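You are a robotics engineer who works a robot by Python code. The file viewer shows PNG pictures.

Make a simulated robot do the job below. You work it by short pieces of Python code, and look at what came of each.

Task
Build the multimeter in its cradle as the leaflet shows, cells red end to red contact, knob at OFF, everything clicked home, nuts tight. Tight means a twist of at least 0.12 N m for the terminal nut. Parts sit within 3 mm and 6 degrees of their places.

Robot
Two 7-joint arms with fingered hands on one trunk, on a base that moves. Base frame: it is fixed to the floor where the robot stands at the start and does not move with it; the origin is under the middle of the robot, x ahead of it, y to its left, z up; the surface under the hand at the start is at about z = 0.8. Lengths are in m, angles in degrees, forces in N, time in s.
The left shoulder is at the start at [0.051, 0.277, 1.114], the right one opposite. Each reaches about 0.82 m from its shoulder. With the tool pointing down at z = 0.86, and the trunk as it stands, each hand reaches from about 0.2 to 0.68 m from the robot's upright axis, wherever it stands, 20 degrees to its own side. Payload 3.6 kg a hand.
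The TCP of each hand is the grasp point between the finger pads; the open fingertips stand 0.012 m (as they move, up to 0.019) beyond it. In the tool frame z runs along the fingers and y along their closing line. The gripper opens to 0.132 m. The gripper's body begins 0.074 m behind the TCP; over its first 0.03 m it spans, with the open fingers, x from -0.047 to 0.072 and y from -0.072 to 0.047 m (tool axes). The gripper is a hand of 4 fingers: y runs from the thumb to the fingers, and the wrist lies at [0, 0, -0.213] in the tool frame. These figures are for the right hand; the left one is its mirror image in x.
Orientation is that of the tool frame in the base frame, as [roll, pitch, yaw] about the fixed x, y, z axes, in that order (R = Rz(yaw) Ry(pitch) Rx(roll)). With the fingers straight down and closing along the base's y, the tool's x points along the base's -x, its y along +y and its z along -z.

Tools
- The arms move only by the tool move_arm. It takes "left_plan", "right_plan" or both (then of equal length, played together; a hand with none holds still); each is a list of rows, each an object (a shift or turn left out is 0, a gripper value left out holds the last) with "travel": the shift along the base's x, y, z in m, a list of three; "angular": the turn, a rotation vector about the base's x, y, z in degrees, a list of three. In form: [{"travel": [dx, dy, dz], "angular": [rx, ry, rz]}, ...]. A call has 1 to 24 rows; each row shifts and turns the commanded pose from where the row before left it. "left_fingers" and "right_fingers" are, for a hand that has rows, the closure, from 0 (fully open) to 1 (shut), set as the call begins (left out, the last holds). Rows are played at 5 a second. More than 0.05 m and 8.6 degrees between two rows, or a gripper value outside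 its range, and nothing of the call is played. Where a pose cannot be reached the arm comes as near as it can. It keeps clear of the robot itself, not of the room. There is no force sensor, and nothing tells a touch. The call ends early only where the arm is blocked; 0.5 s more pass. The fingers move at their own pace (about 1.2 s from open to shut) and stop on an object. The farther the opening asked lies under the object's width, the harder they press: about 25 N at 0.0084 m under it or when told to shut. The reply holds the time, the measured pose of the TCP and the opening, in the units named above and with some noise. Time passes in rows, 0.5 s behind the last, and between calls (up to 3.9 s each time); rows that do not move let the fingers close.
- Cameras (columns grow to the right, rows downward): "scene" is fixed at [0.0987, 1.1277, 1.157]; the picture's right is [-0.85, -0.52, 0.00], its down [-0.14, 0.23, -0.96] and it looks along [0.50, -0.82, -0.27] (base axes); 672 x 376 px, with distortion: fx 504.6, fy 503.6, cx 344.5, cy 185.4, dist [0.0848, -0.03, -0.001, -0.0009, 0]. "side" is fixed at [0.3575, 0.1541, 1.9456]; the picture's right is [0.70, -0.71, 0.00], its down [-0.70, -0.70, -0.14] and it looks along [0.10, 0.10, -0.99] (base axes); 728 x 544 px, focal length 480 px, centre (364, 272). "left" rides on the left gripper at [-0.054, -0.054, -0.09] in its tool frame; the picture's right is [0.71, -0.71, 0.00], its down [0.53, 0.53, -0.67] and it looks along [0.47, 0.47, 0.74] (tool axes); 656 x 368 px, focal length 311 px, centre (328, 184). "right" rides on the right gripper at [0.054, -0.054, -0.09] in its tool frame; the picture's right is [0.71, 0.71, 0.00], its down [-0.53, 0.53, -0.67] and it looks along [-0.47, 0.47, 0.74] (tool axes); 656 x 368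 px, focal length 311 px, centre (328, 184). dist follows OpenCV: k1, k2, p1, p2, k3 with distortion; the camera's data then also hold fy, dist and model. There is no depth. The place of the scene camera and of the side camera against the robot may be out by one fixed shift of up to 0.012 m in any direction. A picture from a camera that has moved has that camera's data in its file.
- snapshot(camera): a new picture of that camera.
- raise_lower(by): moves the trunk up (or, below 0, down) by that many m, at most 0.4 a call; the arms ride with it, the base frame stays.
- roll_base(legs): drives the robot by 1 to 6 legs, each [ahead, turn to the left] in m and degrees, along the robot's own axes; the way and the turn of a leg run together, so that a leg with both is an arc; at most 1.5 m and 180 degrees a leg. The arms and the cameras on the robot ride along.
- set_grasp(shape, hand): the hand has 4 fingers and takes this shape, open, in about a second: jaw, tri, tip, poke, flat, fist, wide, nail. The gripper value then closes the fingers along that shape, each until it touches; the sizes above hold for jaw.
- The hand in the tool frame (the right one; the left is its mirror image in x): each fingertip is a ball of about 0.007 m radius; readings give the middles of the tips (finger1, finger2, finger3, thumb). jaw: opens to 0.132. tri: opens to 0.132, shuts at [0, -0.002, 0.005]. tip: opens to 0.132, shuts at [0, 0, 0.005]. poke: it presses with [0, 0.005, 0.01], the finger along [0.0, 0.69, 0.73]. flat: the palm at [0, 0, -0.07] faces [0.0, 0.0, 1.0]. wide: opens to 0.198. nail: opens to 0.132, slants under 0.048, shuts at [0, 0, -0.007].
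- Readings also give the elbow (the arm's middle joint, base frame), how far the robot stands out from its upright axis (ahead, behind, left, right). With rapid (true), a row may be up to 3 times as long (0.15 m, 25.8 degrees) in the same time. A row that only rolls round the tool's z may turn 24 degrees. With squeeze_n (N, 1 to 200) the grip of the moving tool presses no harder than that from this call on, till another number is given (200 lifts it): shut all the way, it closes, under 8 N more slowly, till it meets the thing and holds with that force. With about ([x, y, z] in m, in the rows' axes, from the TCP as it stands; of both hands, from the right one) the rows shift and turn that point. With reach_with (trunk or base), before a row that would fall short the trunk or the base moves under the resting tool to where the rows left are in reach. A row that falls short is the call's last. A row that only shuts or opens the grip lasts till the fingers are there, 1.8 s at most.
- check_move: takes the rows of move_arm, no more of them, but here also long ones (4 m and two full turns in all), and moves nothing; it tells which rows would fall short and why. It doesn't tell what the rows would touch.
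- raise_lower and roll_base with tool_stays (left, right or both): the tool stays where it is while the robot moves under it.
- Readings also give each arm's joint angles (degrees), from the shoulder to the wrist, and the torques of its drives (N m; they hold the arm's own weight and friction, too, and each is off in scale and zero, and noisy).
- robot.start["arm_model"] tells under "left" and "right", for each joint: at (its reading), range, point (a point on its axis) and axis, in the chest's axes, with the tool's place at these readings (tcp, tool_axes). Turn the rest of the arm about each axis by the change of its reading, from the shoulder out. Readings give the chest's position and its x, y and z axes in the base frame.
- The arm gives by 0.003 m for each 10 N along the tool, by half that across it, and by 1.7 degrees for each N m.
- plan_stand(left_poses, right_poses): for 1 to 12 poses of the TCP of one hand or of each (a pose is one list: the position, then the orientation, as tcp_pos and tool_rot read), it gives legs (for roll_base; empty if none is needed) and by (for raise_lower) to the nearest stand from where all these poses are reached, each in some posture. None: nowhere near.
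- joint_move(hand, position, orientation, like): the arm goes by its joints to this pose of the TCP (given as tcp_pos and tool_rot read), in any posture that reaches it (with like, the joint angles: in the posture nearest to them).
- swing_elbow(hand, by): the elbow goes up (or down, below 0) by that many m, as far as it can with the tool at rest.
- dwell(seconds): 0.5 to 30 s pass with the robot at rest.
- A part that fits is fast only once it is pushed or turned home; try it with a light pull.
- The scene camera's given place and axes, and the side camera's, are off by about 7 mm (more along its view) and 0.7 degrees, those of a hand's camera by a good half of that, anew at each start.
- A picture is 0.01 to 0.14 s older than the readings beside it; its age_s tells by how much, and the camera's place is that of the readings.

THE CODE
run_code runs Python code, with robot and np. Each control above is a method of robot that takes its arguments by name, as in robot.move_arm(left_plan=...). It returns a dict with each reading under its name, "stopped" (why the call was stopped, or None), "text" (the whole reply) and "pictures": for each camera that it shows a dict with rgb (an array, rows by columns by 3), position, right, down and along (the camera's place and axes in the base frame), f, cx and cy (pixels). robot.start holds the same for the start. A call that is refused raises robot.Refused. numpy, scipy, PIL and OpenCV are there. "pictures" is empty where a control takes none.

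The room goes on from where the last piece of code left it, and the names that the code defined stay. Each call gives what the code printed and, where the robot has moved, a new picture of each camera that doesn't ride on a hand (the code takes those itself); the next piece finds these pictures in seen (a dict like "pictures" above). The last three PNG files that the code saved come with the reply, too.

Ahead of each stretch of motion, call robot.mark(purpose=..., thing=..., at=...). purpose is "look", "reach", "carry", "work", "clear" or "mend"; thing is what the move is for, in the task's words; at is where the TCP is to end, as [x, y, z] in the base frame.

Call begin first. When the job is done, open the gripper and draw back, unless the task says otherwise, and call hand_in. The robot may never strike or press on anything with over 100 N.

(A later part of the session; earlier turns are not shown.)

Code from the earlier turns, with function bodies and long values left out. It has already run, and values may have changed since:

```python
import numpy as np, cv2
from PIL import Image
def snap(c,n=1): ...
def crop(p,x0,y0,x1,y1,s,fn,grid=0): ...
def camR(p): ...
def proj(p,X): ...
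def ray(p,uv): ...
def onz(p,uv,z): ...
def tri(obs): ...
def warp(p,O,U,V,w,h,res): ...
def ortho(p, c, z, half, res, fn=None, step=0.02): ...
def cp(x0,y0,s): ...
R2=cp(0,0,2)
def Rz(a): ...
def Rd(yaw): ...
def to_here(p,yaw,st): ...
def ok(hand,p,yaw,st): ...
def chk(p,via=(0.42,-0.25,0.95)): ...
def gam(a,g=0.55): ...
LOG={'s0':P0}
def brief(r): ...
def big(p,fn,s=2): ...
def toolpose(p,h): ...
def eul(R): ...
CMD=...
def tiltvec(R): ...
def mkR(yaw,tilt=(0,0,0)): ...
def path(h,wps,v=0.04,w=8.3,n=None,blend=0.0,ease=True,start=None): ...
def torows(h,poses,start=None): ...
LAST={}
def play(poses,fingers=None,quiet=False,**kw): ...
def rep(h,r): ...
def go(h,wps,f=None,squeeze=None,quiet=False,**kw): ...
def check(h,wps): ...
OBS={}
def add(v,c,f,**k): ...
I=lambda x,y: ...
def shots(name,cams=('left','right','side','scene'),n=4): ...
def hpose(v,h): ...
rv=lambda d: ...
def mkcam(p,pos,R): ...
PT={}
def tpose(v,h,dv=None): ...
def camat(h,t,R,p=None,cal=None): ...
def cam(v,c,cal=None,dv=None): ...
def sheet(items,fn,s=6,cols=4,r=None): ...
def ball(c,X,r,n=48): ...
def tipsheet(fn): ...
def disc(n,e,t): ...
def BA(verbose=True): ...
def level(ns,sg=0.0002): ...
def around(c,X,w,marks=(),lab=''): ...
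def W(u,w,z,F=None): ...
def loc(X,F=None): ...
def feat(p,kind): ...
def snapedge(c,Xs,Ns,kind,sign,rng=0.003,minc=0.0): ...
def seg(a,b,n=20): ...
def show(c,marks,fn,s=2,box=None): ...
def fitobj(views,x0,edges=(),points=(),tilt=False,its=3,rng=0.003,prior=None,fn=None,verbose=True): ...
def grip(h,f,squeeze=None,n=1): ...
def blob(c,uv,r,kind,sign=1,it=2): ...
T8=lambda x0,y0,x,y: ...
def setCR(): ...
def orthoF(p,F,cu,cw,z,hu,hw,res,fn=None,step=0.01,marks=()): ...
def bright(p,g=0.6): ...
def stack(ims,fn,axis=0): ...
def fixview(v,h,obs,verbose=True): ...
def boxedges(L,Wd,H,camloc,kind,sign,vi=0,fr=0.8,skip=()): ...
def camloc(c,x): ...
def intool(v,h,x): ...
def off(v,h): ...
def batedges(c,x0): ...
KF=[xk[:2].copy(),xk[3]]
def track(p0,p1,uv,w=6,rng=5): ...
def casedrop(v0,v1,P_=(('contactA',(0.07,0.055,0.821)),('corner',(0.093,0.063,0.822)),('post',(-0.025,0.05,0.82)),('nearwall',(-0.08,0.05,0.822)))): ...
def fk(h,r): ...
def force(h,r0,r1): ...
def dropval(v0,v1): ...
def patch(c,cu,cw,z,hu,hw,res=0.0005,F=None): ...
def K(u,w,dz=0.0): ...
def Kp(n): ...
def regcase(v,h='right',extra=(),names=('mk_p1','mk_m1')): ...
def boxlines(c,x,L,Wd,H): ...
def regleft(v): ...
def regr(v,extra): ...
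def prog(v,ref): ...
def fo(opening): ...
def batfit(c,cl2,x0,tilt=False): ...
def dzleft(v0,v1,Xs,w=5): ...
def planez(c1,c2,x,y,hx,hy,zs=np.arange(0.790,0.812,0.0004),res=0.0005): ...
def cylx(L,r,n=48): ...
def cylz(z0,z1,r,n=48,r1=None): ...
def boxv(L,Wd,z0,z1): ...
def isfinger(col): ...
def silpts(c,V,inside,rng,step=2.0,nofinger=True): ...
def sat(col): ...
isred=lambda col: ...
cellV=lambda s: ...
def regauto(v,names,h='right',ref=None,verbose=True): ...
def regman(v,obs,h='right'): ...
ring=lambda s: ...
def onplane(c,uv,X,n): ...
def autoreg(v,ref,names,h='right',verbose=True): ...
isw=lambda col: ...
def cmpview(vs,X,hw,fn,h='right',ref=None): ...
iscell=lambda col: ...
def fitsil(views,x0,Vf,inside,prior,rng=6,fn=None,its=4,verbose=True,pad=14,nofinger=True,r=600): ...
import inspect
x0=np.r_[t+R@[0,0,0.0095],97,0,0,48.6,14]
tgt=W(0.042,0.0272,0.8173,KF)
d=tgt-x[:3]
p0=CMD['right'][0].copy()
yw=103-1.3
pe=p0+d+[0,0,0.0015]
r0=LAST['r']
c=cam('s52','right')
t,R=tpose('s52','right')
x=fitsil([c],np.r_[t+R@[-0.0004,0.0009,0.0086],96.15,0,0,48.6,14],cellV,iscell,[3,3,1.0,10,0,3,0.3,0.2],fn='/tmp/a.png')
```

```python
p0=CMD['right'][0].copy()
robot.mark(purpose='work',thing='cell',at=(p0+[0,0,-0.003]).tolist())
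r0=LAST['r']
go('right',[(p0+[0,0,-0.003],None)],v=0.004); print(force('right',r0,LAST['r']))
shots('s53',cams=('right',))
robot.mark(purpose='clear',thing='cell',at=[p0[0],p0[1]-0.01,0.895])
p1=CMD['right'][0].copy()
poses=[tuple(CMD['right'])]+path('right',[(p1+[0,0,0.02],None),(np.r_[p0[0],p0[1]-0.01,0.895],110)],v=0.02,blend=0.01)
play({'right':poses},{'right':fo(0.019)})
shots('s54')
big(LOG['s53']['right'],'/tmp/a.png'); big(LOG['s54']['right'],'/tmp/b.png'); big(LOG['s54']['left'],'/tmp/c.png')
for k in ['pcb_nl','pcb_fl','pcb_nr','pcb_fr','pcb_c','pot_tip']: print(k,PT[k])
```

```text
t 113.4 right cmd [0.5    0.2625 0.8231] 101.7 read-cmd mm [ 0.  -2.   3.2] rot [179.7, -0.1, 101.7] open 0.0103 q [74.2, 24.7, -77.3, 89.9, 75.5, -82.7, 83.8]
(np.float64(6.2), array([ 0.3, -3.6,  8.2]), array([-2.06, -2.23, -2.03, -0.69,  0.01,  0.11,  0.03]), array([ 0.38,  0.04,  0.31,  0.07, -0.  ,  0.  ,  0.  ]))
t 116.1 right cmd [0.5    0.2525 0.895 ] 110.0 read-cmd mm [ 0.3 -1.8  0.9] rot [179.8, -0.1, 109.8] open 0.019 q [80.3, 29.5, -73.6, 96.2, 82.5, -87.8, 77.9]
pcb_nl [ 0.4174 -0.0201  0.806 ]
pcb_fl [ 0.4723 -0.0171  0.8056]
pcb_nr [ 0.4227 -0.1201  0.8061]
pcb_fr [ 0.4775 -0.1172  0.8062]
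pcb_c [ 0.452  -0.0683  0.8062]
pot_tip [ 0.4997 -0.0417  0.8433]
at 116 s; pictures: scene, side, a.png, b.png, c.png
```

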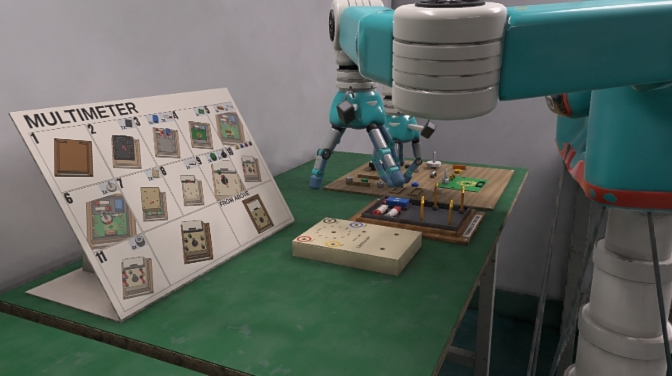

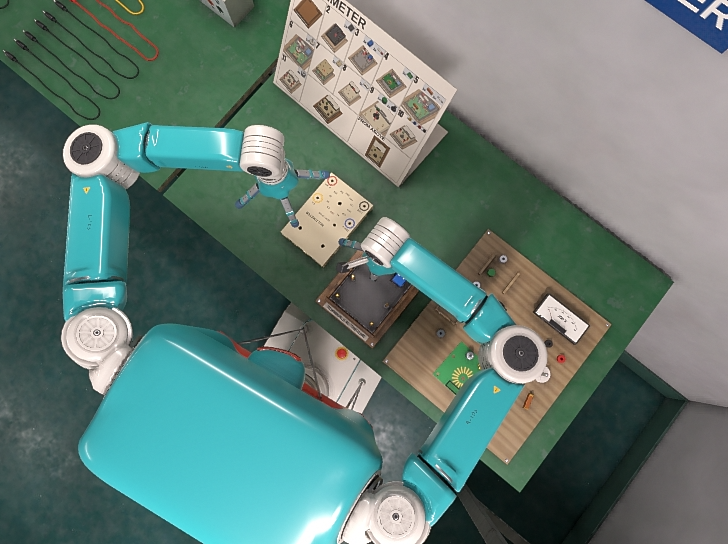

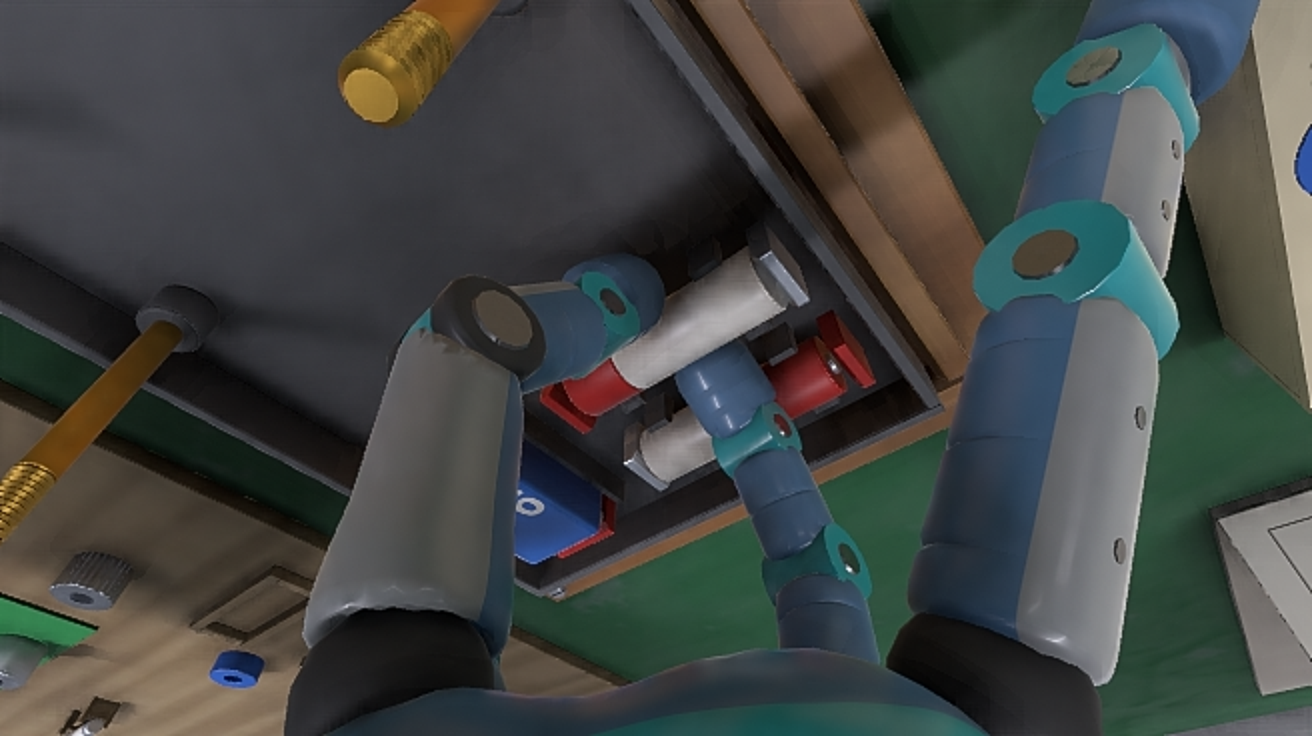

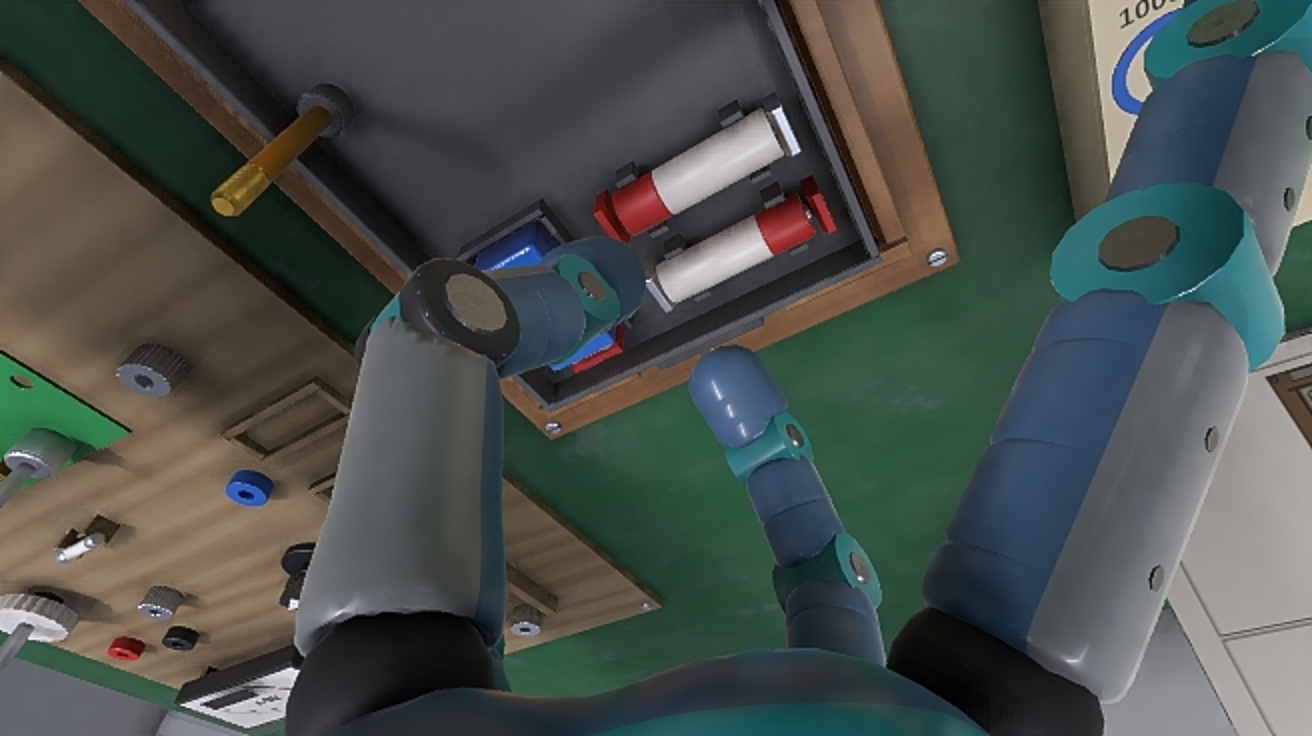

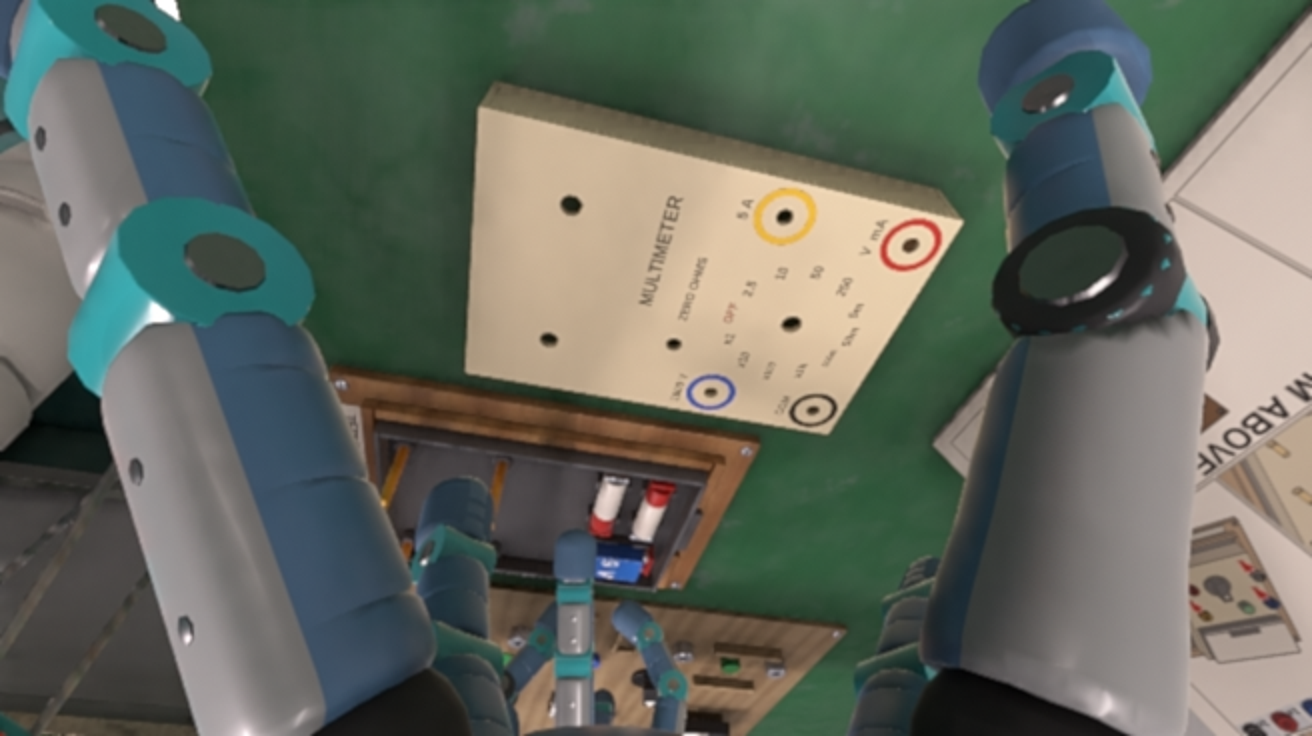

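```python
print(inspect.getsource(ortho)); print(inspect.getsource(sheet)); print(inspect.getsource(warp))
best=[]
for v in LOG:
    for h in('right','left'):
        if h in LOG[v]:
            try: c=cam(v,h)
            except Exception as e: continue
            X=np.array([0.50,-0.06,0.806]); u=proj(c,X); dd=np.linalg.norm(c['position']-X)
            if 20<u[0]<636 and 20<u[1]<348 and (X-c['position'])@c['along']>0: best.append((round(dd,3),v,h,np.round(u)))
print(sorted(best,key=lambda b:b[0])[:14])
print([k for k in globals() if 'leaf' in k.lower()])
```

```text
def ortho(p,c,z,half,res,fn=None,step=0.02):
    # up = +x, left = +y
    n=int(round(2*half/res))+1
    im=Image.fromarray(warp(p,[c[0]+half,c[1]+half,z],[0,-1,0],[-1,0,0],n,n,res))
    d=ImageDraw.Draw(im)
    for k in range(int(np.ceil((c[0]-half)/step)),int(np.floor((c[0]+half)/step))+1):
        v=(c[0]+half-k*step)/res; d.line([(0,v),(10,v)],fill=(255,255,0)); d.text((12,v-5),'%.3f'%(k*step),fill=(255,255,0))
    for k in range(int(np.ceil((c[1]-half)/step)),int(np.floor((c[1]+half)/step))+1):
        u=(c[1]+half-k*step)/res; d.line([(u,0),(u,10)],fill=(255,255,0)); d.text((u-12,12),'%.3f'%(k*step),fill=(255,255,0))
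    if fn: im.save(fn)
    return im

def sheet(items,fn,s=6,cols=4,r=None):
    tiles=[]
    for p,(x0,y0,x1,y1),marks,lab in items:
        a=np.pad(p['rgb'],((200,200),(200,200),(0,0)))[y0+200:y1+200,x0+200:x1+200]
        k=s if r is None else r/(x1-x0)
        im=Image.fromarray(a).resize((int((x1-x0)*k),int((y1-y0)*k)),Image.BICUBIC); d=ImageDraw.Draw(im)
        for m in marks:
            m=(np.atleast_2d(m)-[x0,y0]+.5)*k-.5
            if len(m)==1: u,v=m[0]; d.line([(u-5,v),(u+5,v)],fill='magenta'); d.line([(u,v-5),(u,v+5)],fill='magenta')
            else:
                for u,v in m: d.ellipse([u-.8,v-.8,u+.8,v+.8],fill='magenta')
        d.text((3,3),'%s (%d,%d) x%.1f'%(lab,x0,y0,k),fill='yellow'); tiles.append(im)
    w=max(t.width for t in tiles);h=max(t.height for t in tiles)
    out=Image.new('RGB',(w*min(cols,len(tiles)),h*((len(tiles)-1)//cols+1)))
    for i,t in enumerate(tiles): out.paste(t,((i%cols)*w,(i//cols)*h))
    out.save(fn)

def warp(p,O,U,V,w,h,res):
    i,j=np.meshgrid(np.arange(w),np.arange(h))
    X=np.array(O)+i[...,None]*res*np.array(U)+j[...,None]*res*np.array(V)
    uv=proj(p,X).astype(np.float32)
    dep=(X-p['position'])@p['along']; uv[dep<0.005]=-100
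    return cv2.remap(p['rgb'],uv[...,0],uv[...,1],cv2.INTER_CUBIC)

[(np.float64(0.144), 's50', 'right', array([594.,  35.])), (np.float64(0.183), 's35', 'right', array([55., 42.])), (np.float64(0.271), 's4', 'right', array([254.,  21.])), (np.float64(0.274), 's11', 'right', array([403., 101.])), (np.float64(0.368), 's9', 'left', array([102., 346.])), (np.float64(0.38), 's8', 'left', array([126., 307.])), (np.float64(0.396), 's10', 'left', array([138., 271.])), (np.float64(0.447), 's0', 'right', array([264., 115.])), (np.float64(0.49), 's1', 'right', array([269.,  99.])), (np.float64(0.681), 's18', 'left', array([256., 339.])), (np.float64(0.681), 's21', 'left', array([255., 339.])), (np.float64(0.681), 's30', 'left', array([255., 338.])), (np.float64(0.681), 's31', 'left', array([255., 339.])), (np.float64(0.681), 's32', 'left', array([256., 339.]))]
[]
at 116 s; pictures: none, as the robot has not moved
```

```python
it=[around(cam('s11','right'),[0.47,-0.07,0.806],110,lab='s11'),around(cam('s4','right'),[0.47,-0.07,0.806],110,lab='s4'),around(cam('s35','right'),[0.49,-0.05,0.81],110,lab='s35'),around(cam('s50','right'),[0.5,-0.05,0.81],110,lab='s50')]
sheet(it,'/tmp/a.png',r=660,cols=2)
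import os; print(sorted(os.listdir('/tmp'))[:80])
```

```text
['a.png', 'b.png', 'c.png']
at 116 s; pictures: a.png
```

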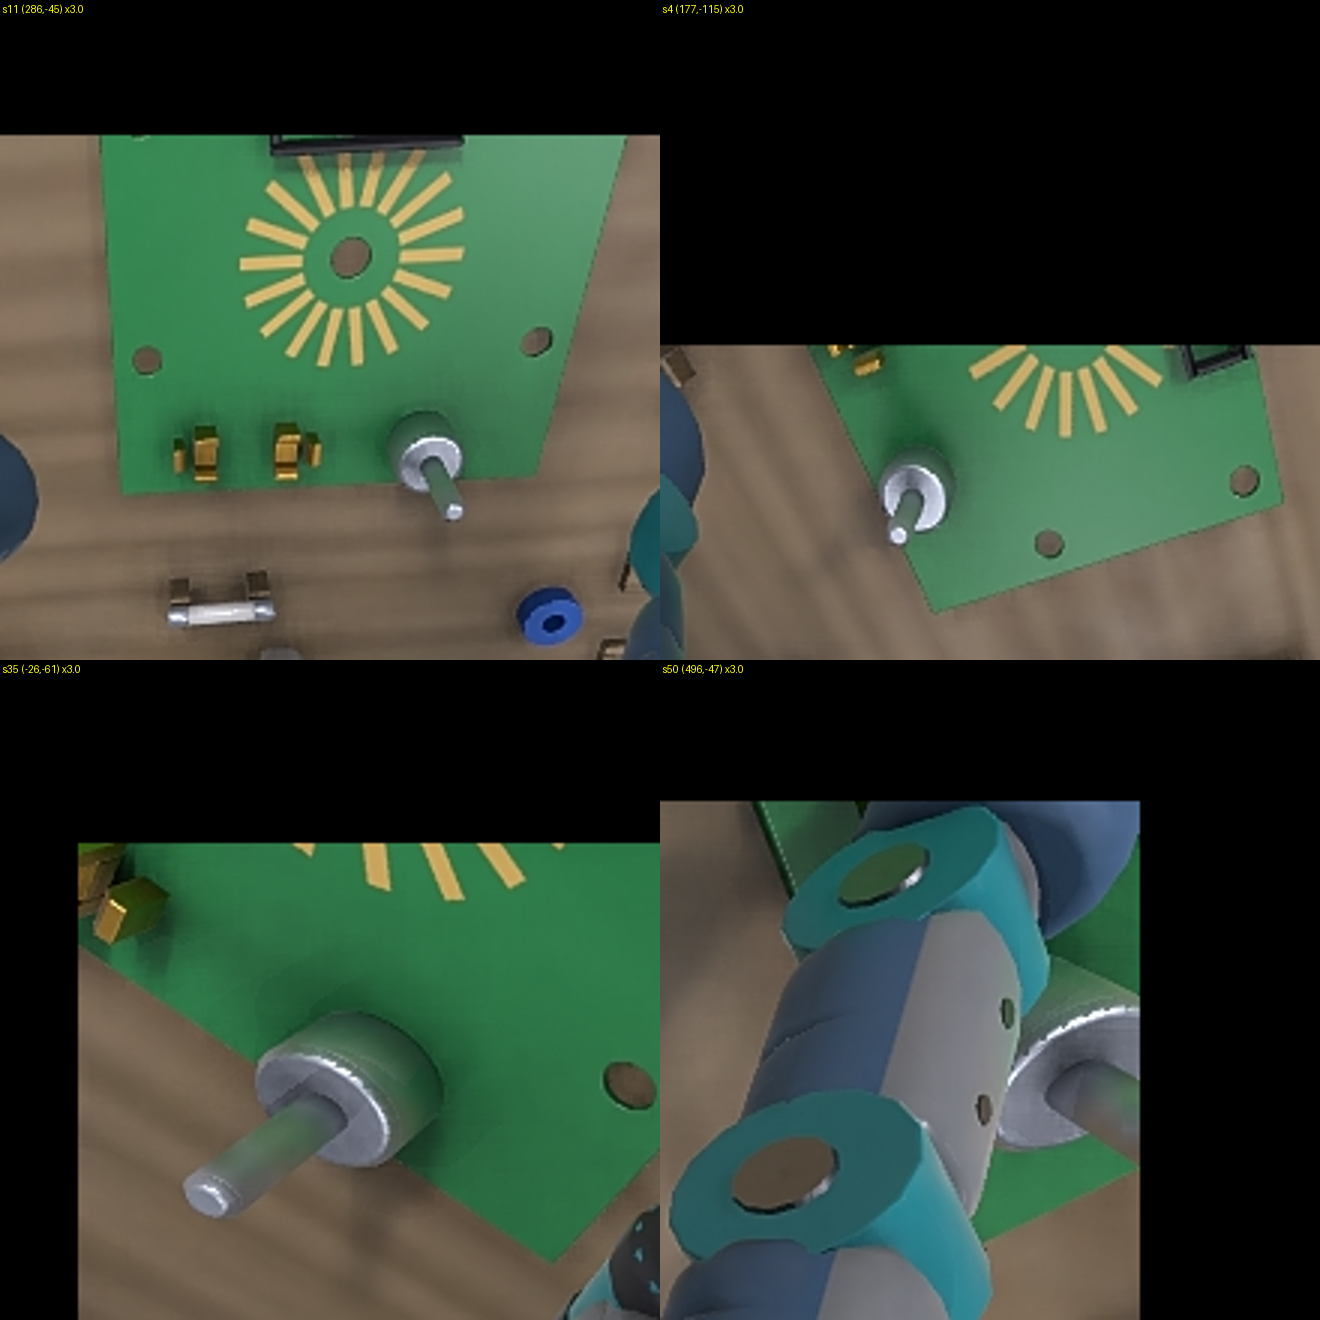

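```python
def circ(X,r,n=60): t=np.linspace(0,2*np.pi,n,endpoint=False); return np.array(X)+np.c_[r*np.cos(t),r*np.sin(t),0*t]
P=PT['pot_tip']
M=[circ([P[0],P[1],0.8057],0.0085),circ([P[0],P[1],0.8177],0.0085),circ(P,0.002)]
sheet([around(cam(v,'right'),[P[0],P[1]-0.008,0.82],w,M,v) for v,w in(('s35',80),('s11',50),('s4',50))],'/tmp/a.png',r=600)
```

```text
at 116 s; pictures: a.png
```

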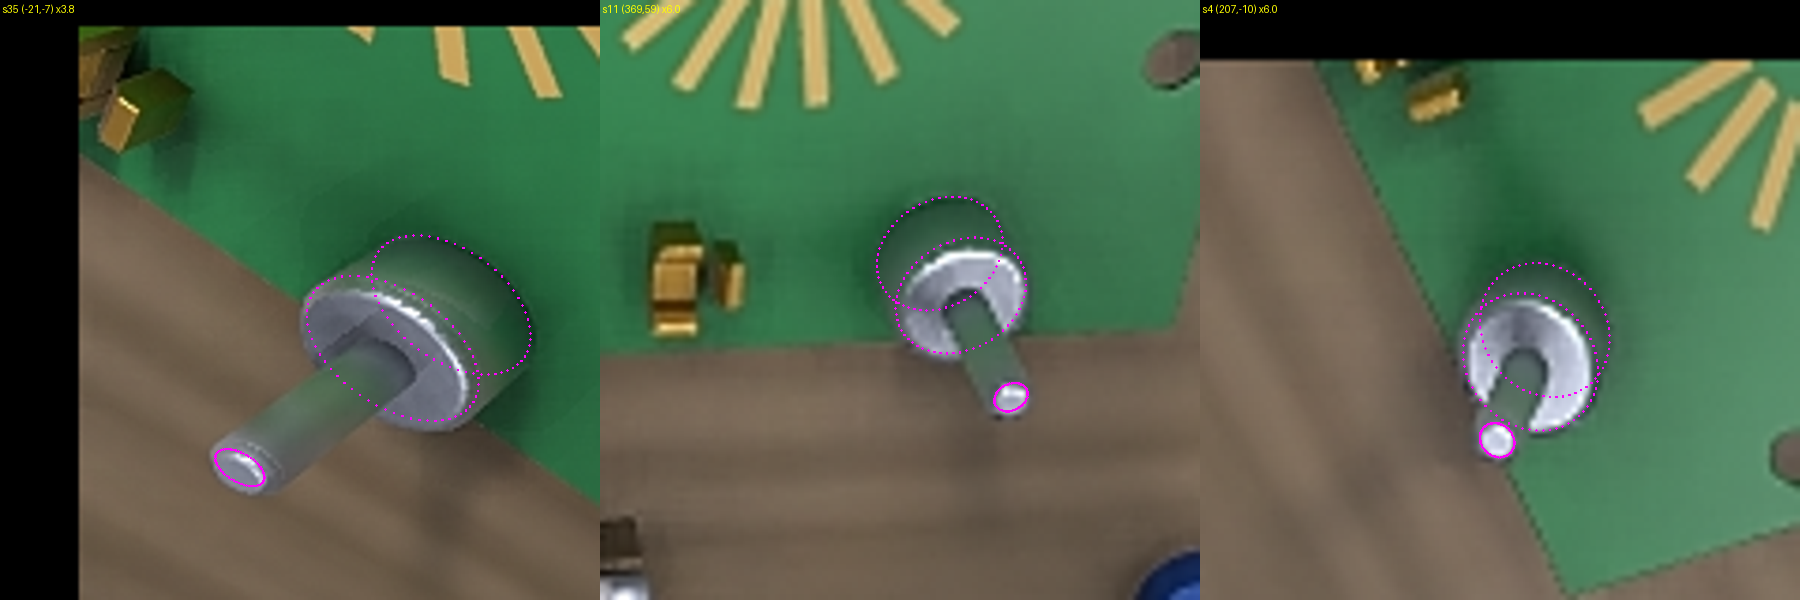

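```python
X,e=tri([(cam('s35','right'),cp(-21,-7,3.75)(119,127)),(cam('s11','right'),cp(369,59,6)(137,286)),(cam('s4','right'),cp(207,-10,6)(237,106))])
print(X,e,X-P)
# board frame: origin = centre of hole pattern mapped to case coordinates
Ph=np.array([PT[k][:2] for k in('pcb_nl','pcb_fl','pcb_nr','pcb_fr')]); Pl=np.array([[-.08,.05],[-.025,.05],[-.08,-.05],[-.025,-.05]])
def fit2d(Pl,Ph):
    a=Pl-Pl.mean(0); b=Ph-Ph.mean(0); th=np.arctan2((a[:,0]*b[:,1]-a[:,1]*b[:,0]).sum(),(a*b).sum()); R=Rz(np.degrees(th))[:2,:2]
    return (Ph.mean(0)-R@Pl.mean(0),np.degrees(th))
BF=fit2d(Pl,Ph); print(BF,loc(P,BF),loc(PT['pcb_c'],BF),loc(X,BF))
check('right',[([0.4997,0.10,0.895],108),([0.4997,-0.0417,0.87],108),([0.4997,-0.0417,0.818],108)])
```

```text
[ 0.5002 -0.0709  0.8138] [array([-0.4, -1.1]), array([0.1, 0. ]), array([-0.2,  0.5])] [ 0.0005 -0.0292 -0.0294]
(array([ 0.4999, -0.0658]), np.float64(3.050684116933172)) [0.0011 0.024  0.8433] [-0.0479  0.0001  0.8062] [ 0.0001 -0.0051  0.8138]
at 116 s; pictures: scene, side
```

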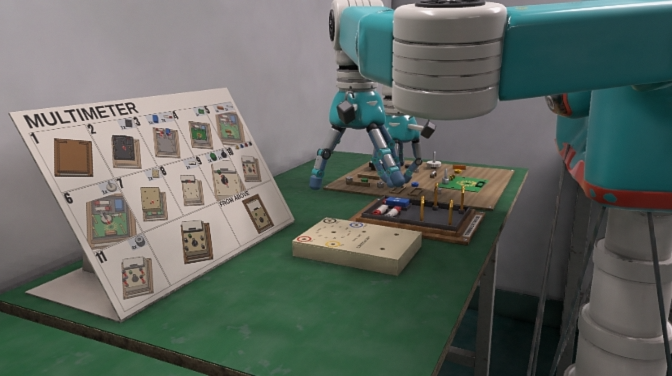

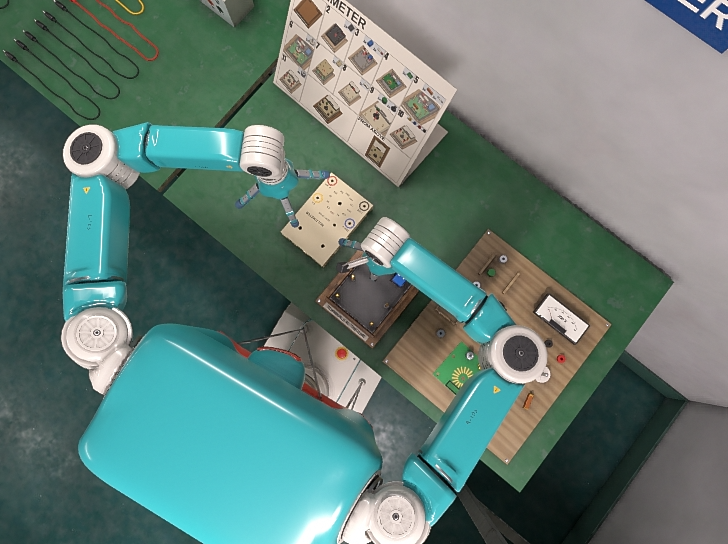

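```python
robot.mark(purpose='reach',thing='circuit board',at=[0.4997,-0.041,0.838])
r=robot.set_grasp(shape='jaw',hand='right'); LAST['r']=r
go('right',[([0.4997,-0.041,0.885],108),([0.4997,-0.041,0.838],108)],f=fo(0.026),squeeze=25,blend=0.025)
shots('s55'); big(LOG['s55']['right'],'/tmp/a.png'); print(LAST['r']['right_fingertips'])
```

```text
t 120.0 right cmd [ 0.4997 -0.041   0.838 ] 108.0 read-cmd mm [-2.6 -1.7 -0.8] rot [179.9, 0.0, 108.0] open 0.027 q [55.9, 79.4, -73.0, 127.4, 75.9, -72.5, 60.3]
[[0.0212, -0.0006, 0.0052], [0.0002, 0.021, 0.0051], [-0.0209, 0.0002, 0.0059], [-0.0001, -0.0194, 0.0041]]
at 120 s; pictures: scene, side, a.png
```

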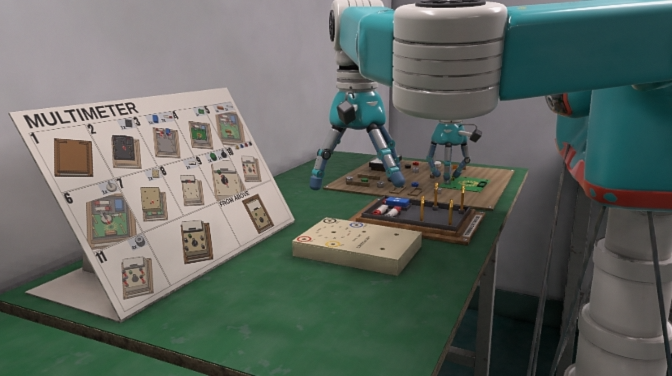

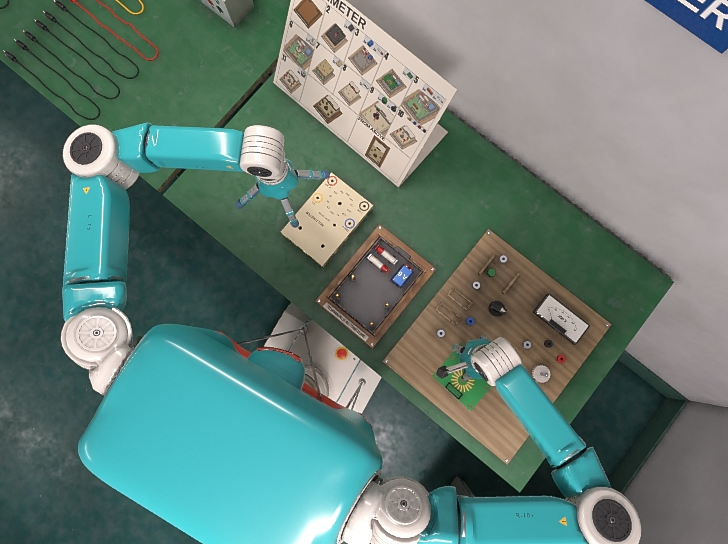

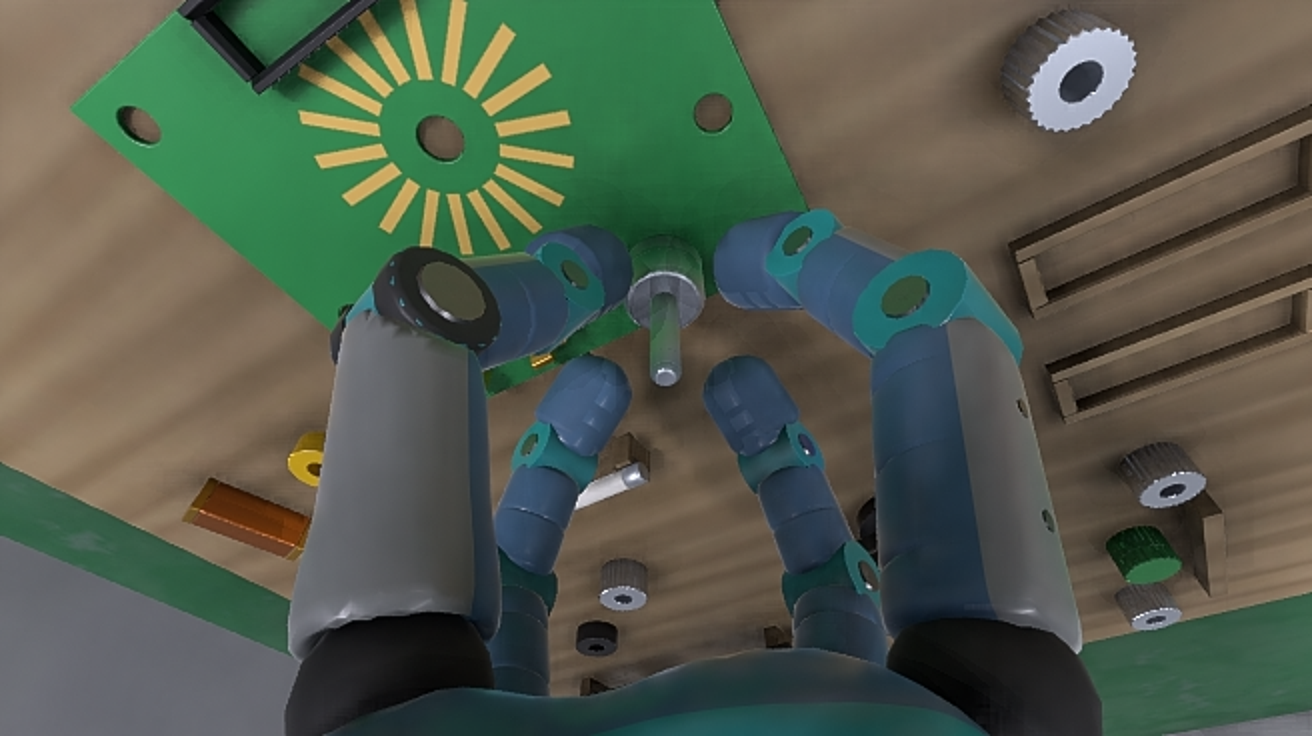

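```python
regman('s55',{'pcb_c':(441,138),'pcb_fl':(713,112),'pcb_fr':(139,125),'pot_tip':(666,377),'nutA':(1081,81),'nutD':(624,599),'colK':(597,646),'nutB':(1175,489)})
print(off('s55','right')); c=cam('s55','right'); t,R=tpose('s55','right')
print(onz(c,R2(666,377),0.8433), R.T@(onz(c,R2(666,377),0.8433)-t))
P=PT['pot_tip']
M=[circ([P[0],P[1],0.8057],0.009),circ([P[0],P[1],0.8182],0.009),circ(P,0.002)]
sheet([around(c,[P[0],P[1],0.822],60,M),around(c,PT['pcb_c'],60,[circ(PT['pcb_c'],0.004)]),around(c,PT['pcb_fl'],30,[circ(PT['pcb_fl'],0.0033)])],'/tmp/a.png',r=600)
```

```text
view s55 right [ 4.36  0.62 -1.62 -0.37  0.06 -0.17] res [ -0.3   0.1   2.7  -0.4 106.9  96.5   1.3   0.6  -0.4 -10.   -4.6   0.3  -3.6  -0.2  -3.1   0. ]
[ 0.0019 -0.0015 -0.0026]
[ 0.4992 -0.042   0.8433] [ 0.0012 -0.0022 -0.0079]
at 120 s; pictures: a.png
```

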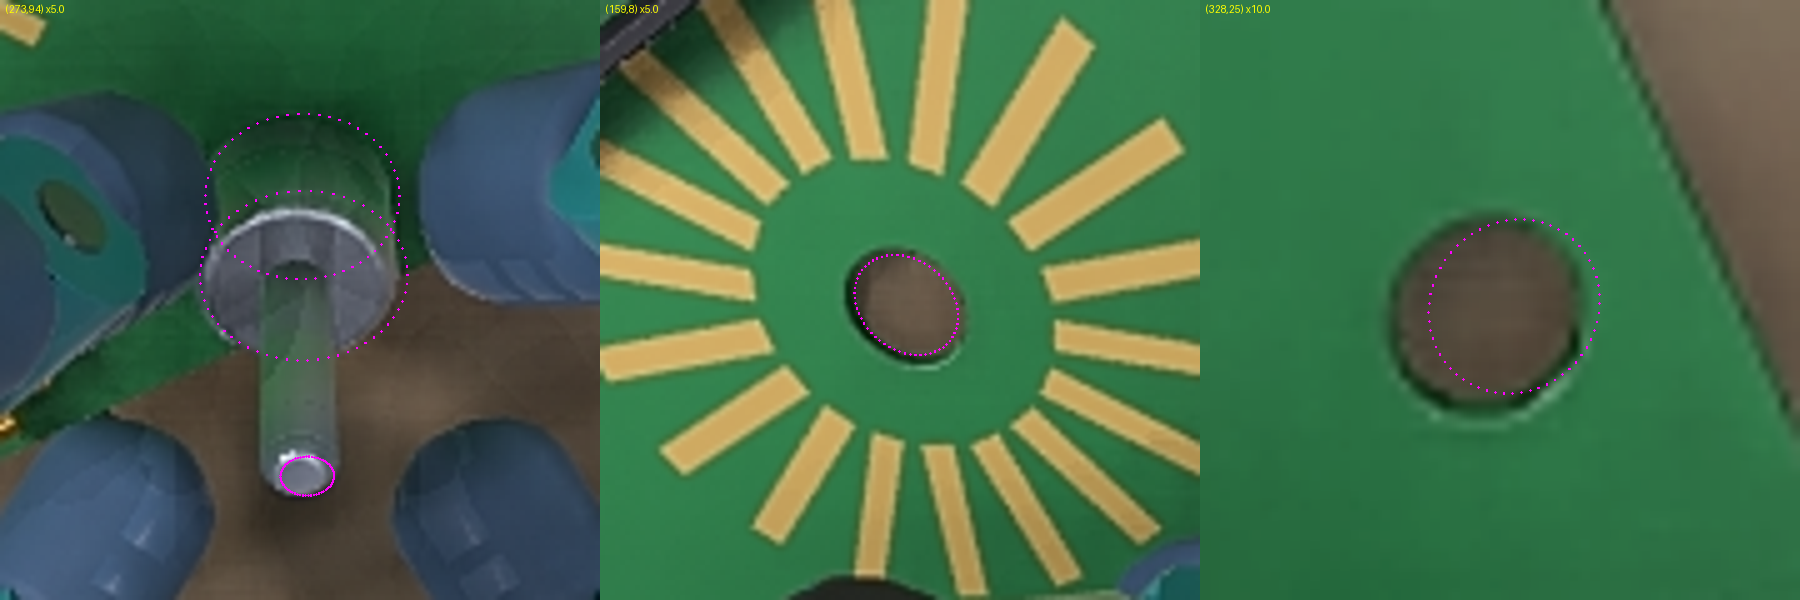

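```python
regman('s55',{'pcb_c':(441,138),'pcb_fl':(713,113),'pcb_nr':(139,125),'pot_tip':(666,377),'nutA':(1081,81),'nutD':(624,599),'colK':(597,646),'nutB':(1175,489)})
print(off('s55','right')); c=cam('s55','right'); t,R=tpose('s55','right')
print(PT['nutA'],onz(c,R2(1081,81),0.816))
print(onz(c,R2(666,377),0.8433), R.T@(onz(c,R2(666,377),0.8433)-t))
sheet([around(c,[P[0],P[1],0.822],60,M),around(c,PT['pcb_c'],60,[circ(PT['pcb_c'],0.0045)]),around(c,PT['pcb_fl'],30,[circ(PT['pcb_fl'],0.0036)])],'/tmp/a.png',r=600)
```

```text
view s55 right [ 4.03  0.56 -1.31 -0.51  0.17 -0.37] res [  0.7   0.7   3.   -0.5  -0.3   0.5   1.8   0.6  -0.4 -10.   -3.6   0.1  -2.5  -0.4  -1.8   0. ]
[ 0.0016 -0.0016 -0.0023]
[0.4885 0.0413 0.8158] [0.492  0.0412 0.816 ]
[ 0.4991 -0.0422  0.8433] [ 0.001  -0.002  -0.0076]
at 120 s; pictures: a.png
```

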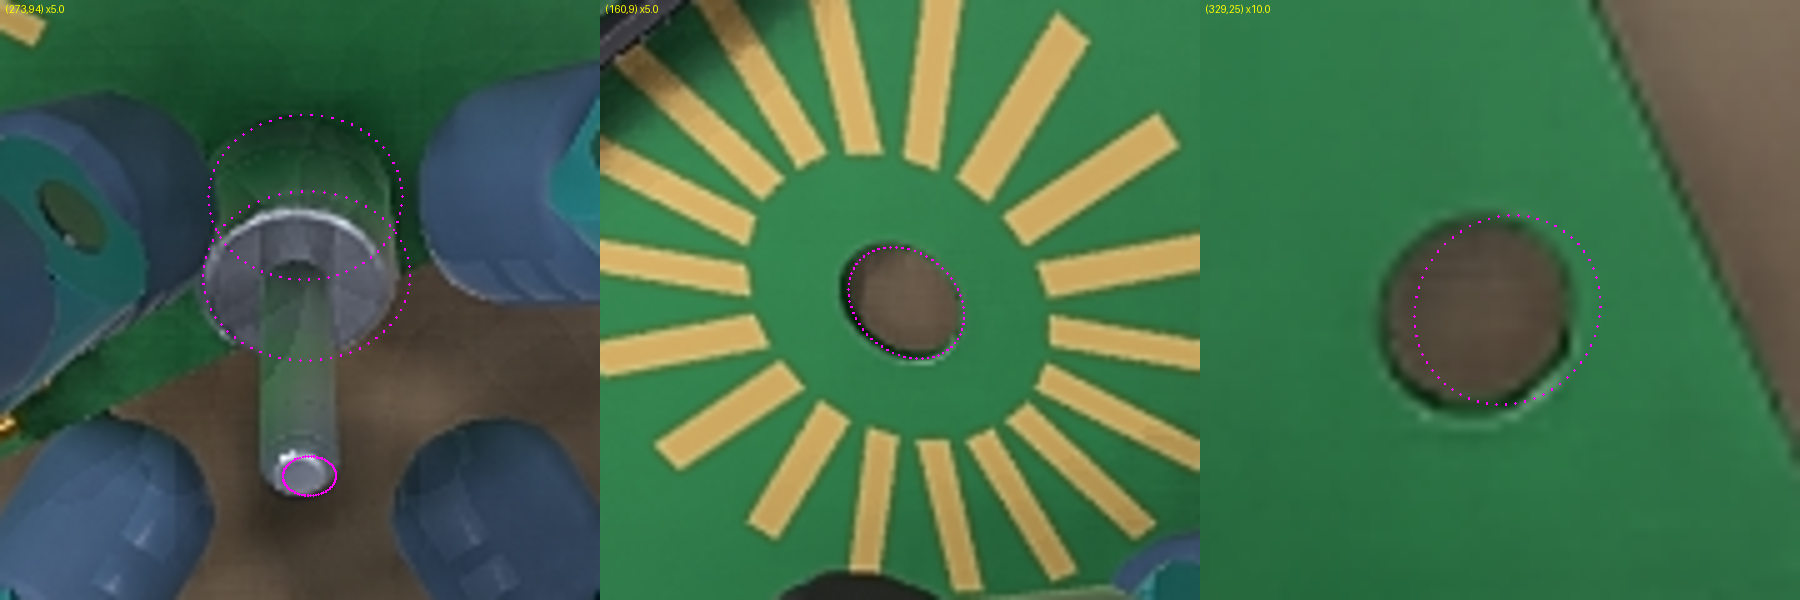

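```python
regman('s55',{'nutA':(1081,81),'nutD':(624,599),'colK':(597,646),'nutB':(1175,489),'nutC':(1156,620)})
print(off('s55','right')); c=cam('s55','right'); t,R=tpose('s55','right')
for n,u in {'pcb_c':(441,138),'pcb_fl':(713,113),'pcb_nr':(139,125),'pot_tip':(666,377)}.items():
    X=onz(c,R2(*u),PT[n][2]); print(n,X,np.round((X-PT[n])*1e3,1))
print(R.T@(X-t))
def topcmp(vs,cx,half=0.09,z=0.806):
    ims=[ortho(cam(v,'side'),cx,z,half,0.0004) for v in vs]
    out=Image.new('RGB',(sum(i.width for i in ims),ims[0].height))
    for k,i in enumerate(ims): out.paste(i,(k*i.width,0))
    out.save('/tmp/a.png')
topcmp(['s47','s50','s54','s55'],[0.46,-0.04])
print({v:LOG[v]['cmd']['right'][0] for v in ['s48','s49','s50']})
```

```text
view s55 right [-0.45 -0.64  0.36 -0.08  0.07 -0.1 ] res [ 0.4 -0.3 -0.2  0.7  0.2  0.1 -4.1  0.7  0.  -1.1]
[-0.0029 -0.0028 -0.0006]
pcb_c [ 0.4477 -0.0703  0.8062] [-4.4 -2.   0. ]
pcb_fl [ 0.4681 -0.0194  0.8056] [-4.2 -2.4  0. ]
pcb_nr [ 0.4186 -0.122   0.8061] [-4.2 -1.9  0. ]
pot_tip [ 0.496  -0.0441  0.8433] [-3.7 -2.4  0. ]
[-0.0001 -0.0008 -0.0059]
Traceback (most recent call last):
  File "code92", line 11, in <module>
    topcmp(['s47','s50','s54','s55'],[0.46,-0.04])
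    ~~~~~~^^^^^^^^^^^^^^^^^^^^^^^^^^^^^^^^^^^^^^^^
  File "code92", line 7, in topcmp
    ims=[ortho(cam(v,'side'),cx,z,half,0.0004) for v in vs]
               ~~~^^^^^^^^^^
  File "code15", line 41, in cam
    p=LOG[v][c]
      ~~~~~~^^^
KeyError: 'side'
at 120 s; pictures: none, as the robot has not moved
```

```python
for n in('pcb_c','pcb_fl','pcb_nr','pcb_fr','pcb_nl','pot_tip'):
    for o in OBS.values(): o.pop(n,None)
    PT[n]=PT[n]+[-0.0042,-0.0021,0]
p0=CMD['right'][0].copy(); pg=p0+np.r_[(X-t)[:2],-0.0182]
robot.mark(purpose='reach',thing='circuit board',at=pg.tolist())
r0=LAST['r']
go('right',[(pg,None)],v=0.01); print(force('right',r0,LAST['r']))
grip('right',1.0,25)
shots('s56',cams=('right',))
robot.mark(purpose='carry',thing='circuit board',at=(pg+[0,0,0.035]).tolist())
go('right',[(pg+[0,0,0.035],None)],v=0.012)
shots('s57'); big(LOG['s56']['right'],'/tmp/a.png'); big(LOG['s57']['right'],'/tmp/b.png'); print(LAST['r']['right_fingertips'])
```

```text
t 120.8 right cmd [ 0.499  -0.0413  0.8198] 108.0 read-cmd mm [ 0.  -2.6  0.8] rot [179.9, 0.0, 108.1] open 0.0265 q [55.3, 78.0, -75.5, 125.9, 73.6, -70.6, 60.5]
(np.float64(0.6), array([-0. ,  1.3,  0. ]), array([-0.18,  0.66, -0.41, -0.2 , -0.05,  0.03,  0.11]), array([ 0.3 ,  0.1 ,  0.25,  0.07, -0.  , -0.  , -0.  ]))
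t 121.5 right cmd [ 0.499  -0.0413  0.8198] 108.0 read-cmd mm [-1.8 -3.   2.1] rot [179.9, 0.0, 108.0] open 0.014 q [55.4, 78.1, -75.4, 125.9, 73.7, -70.6, 60.5]
tips [[0.014, -0.0006, 0.0067], [-0.0001, 0.0142, 0.0054], [-0.0141, 0.0003, 0.0059], [0.0004, -0.0147, 0.0049]]
t 122.8 right cmd [ 0.499  -0.0413  0.8548] 108.0 read-cmd mm [-0.9 -2.  -0.2] rot [179.8, 0.0, 108.0] open 0.0147 q [58.2, 80.8, -72.9, 128.3, 78.5, -73.3, 60.0]
[[0.0126, -0.0003, 0.004], [-0.0005, 0.0119, 0.004], [-0.0117, 0.0001, 0.0048], [-0.0002, -0.0133, 0.0041]]
at 123 s; pictures: scene, side, a.png, b.png
```

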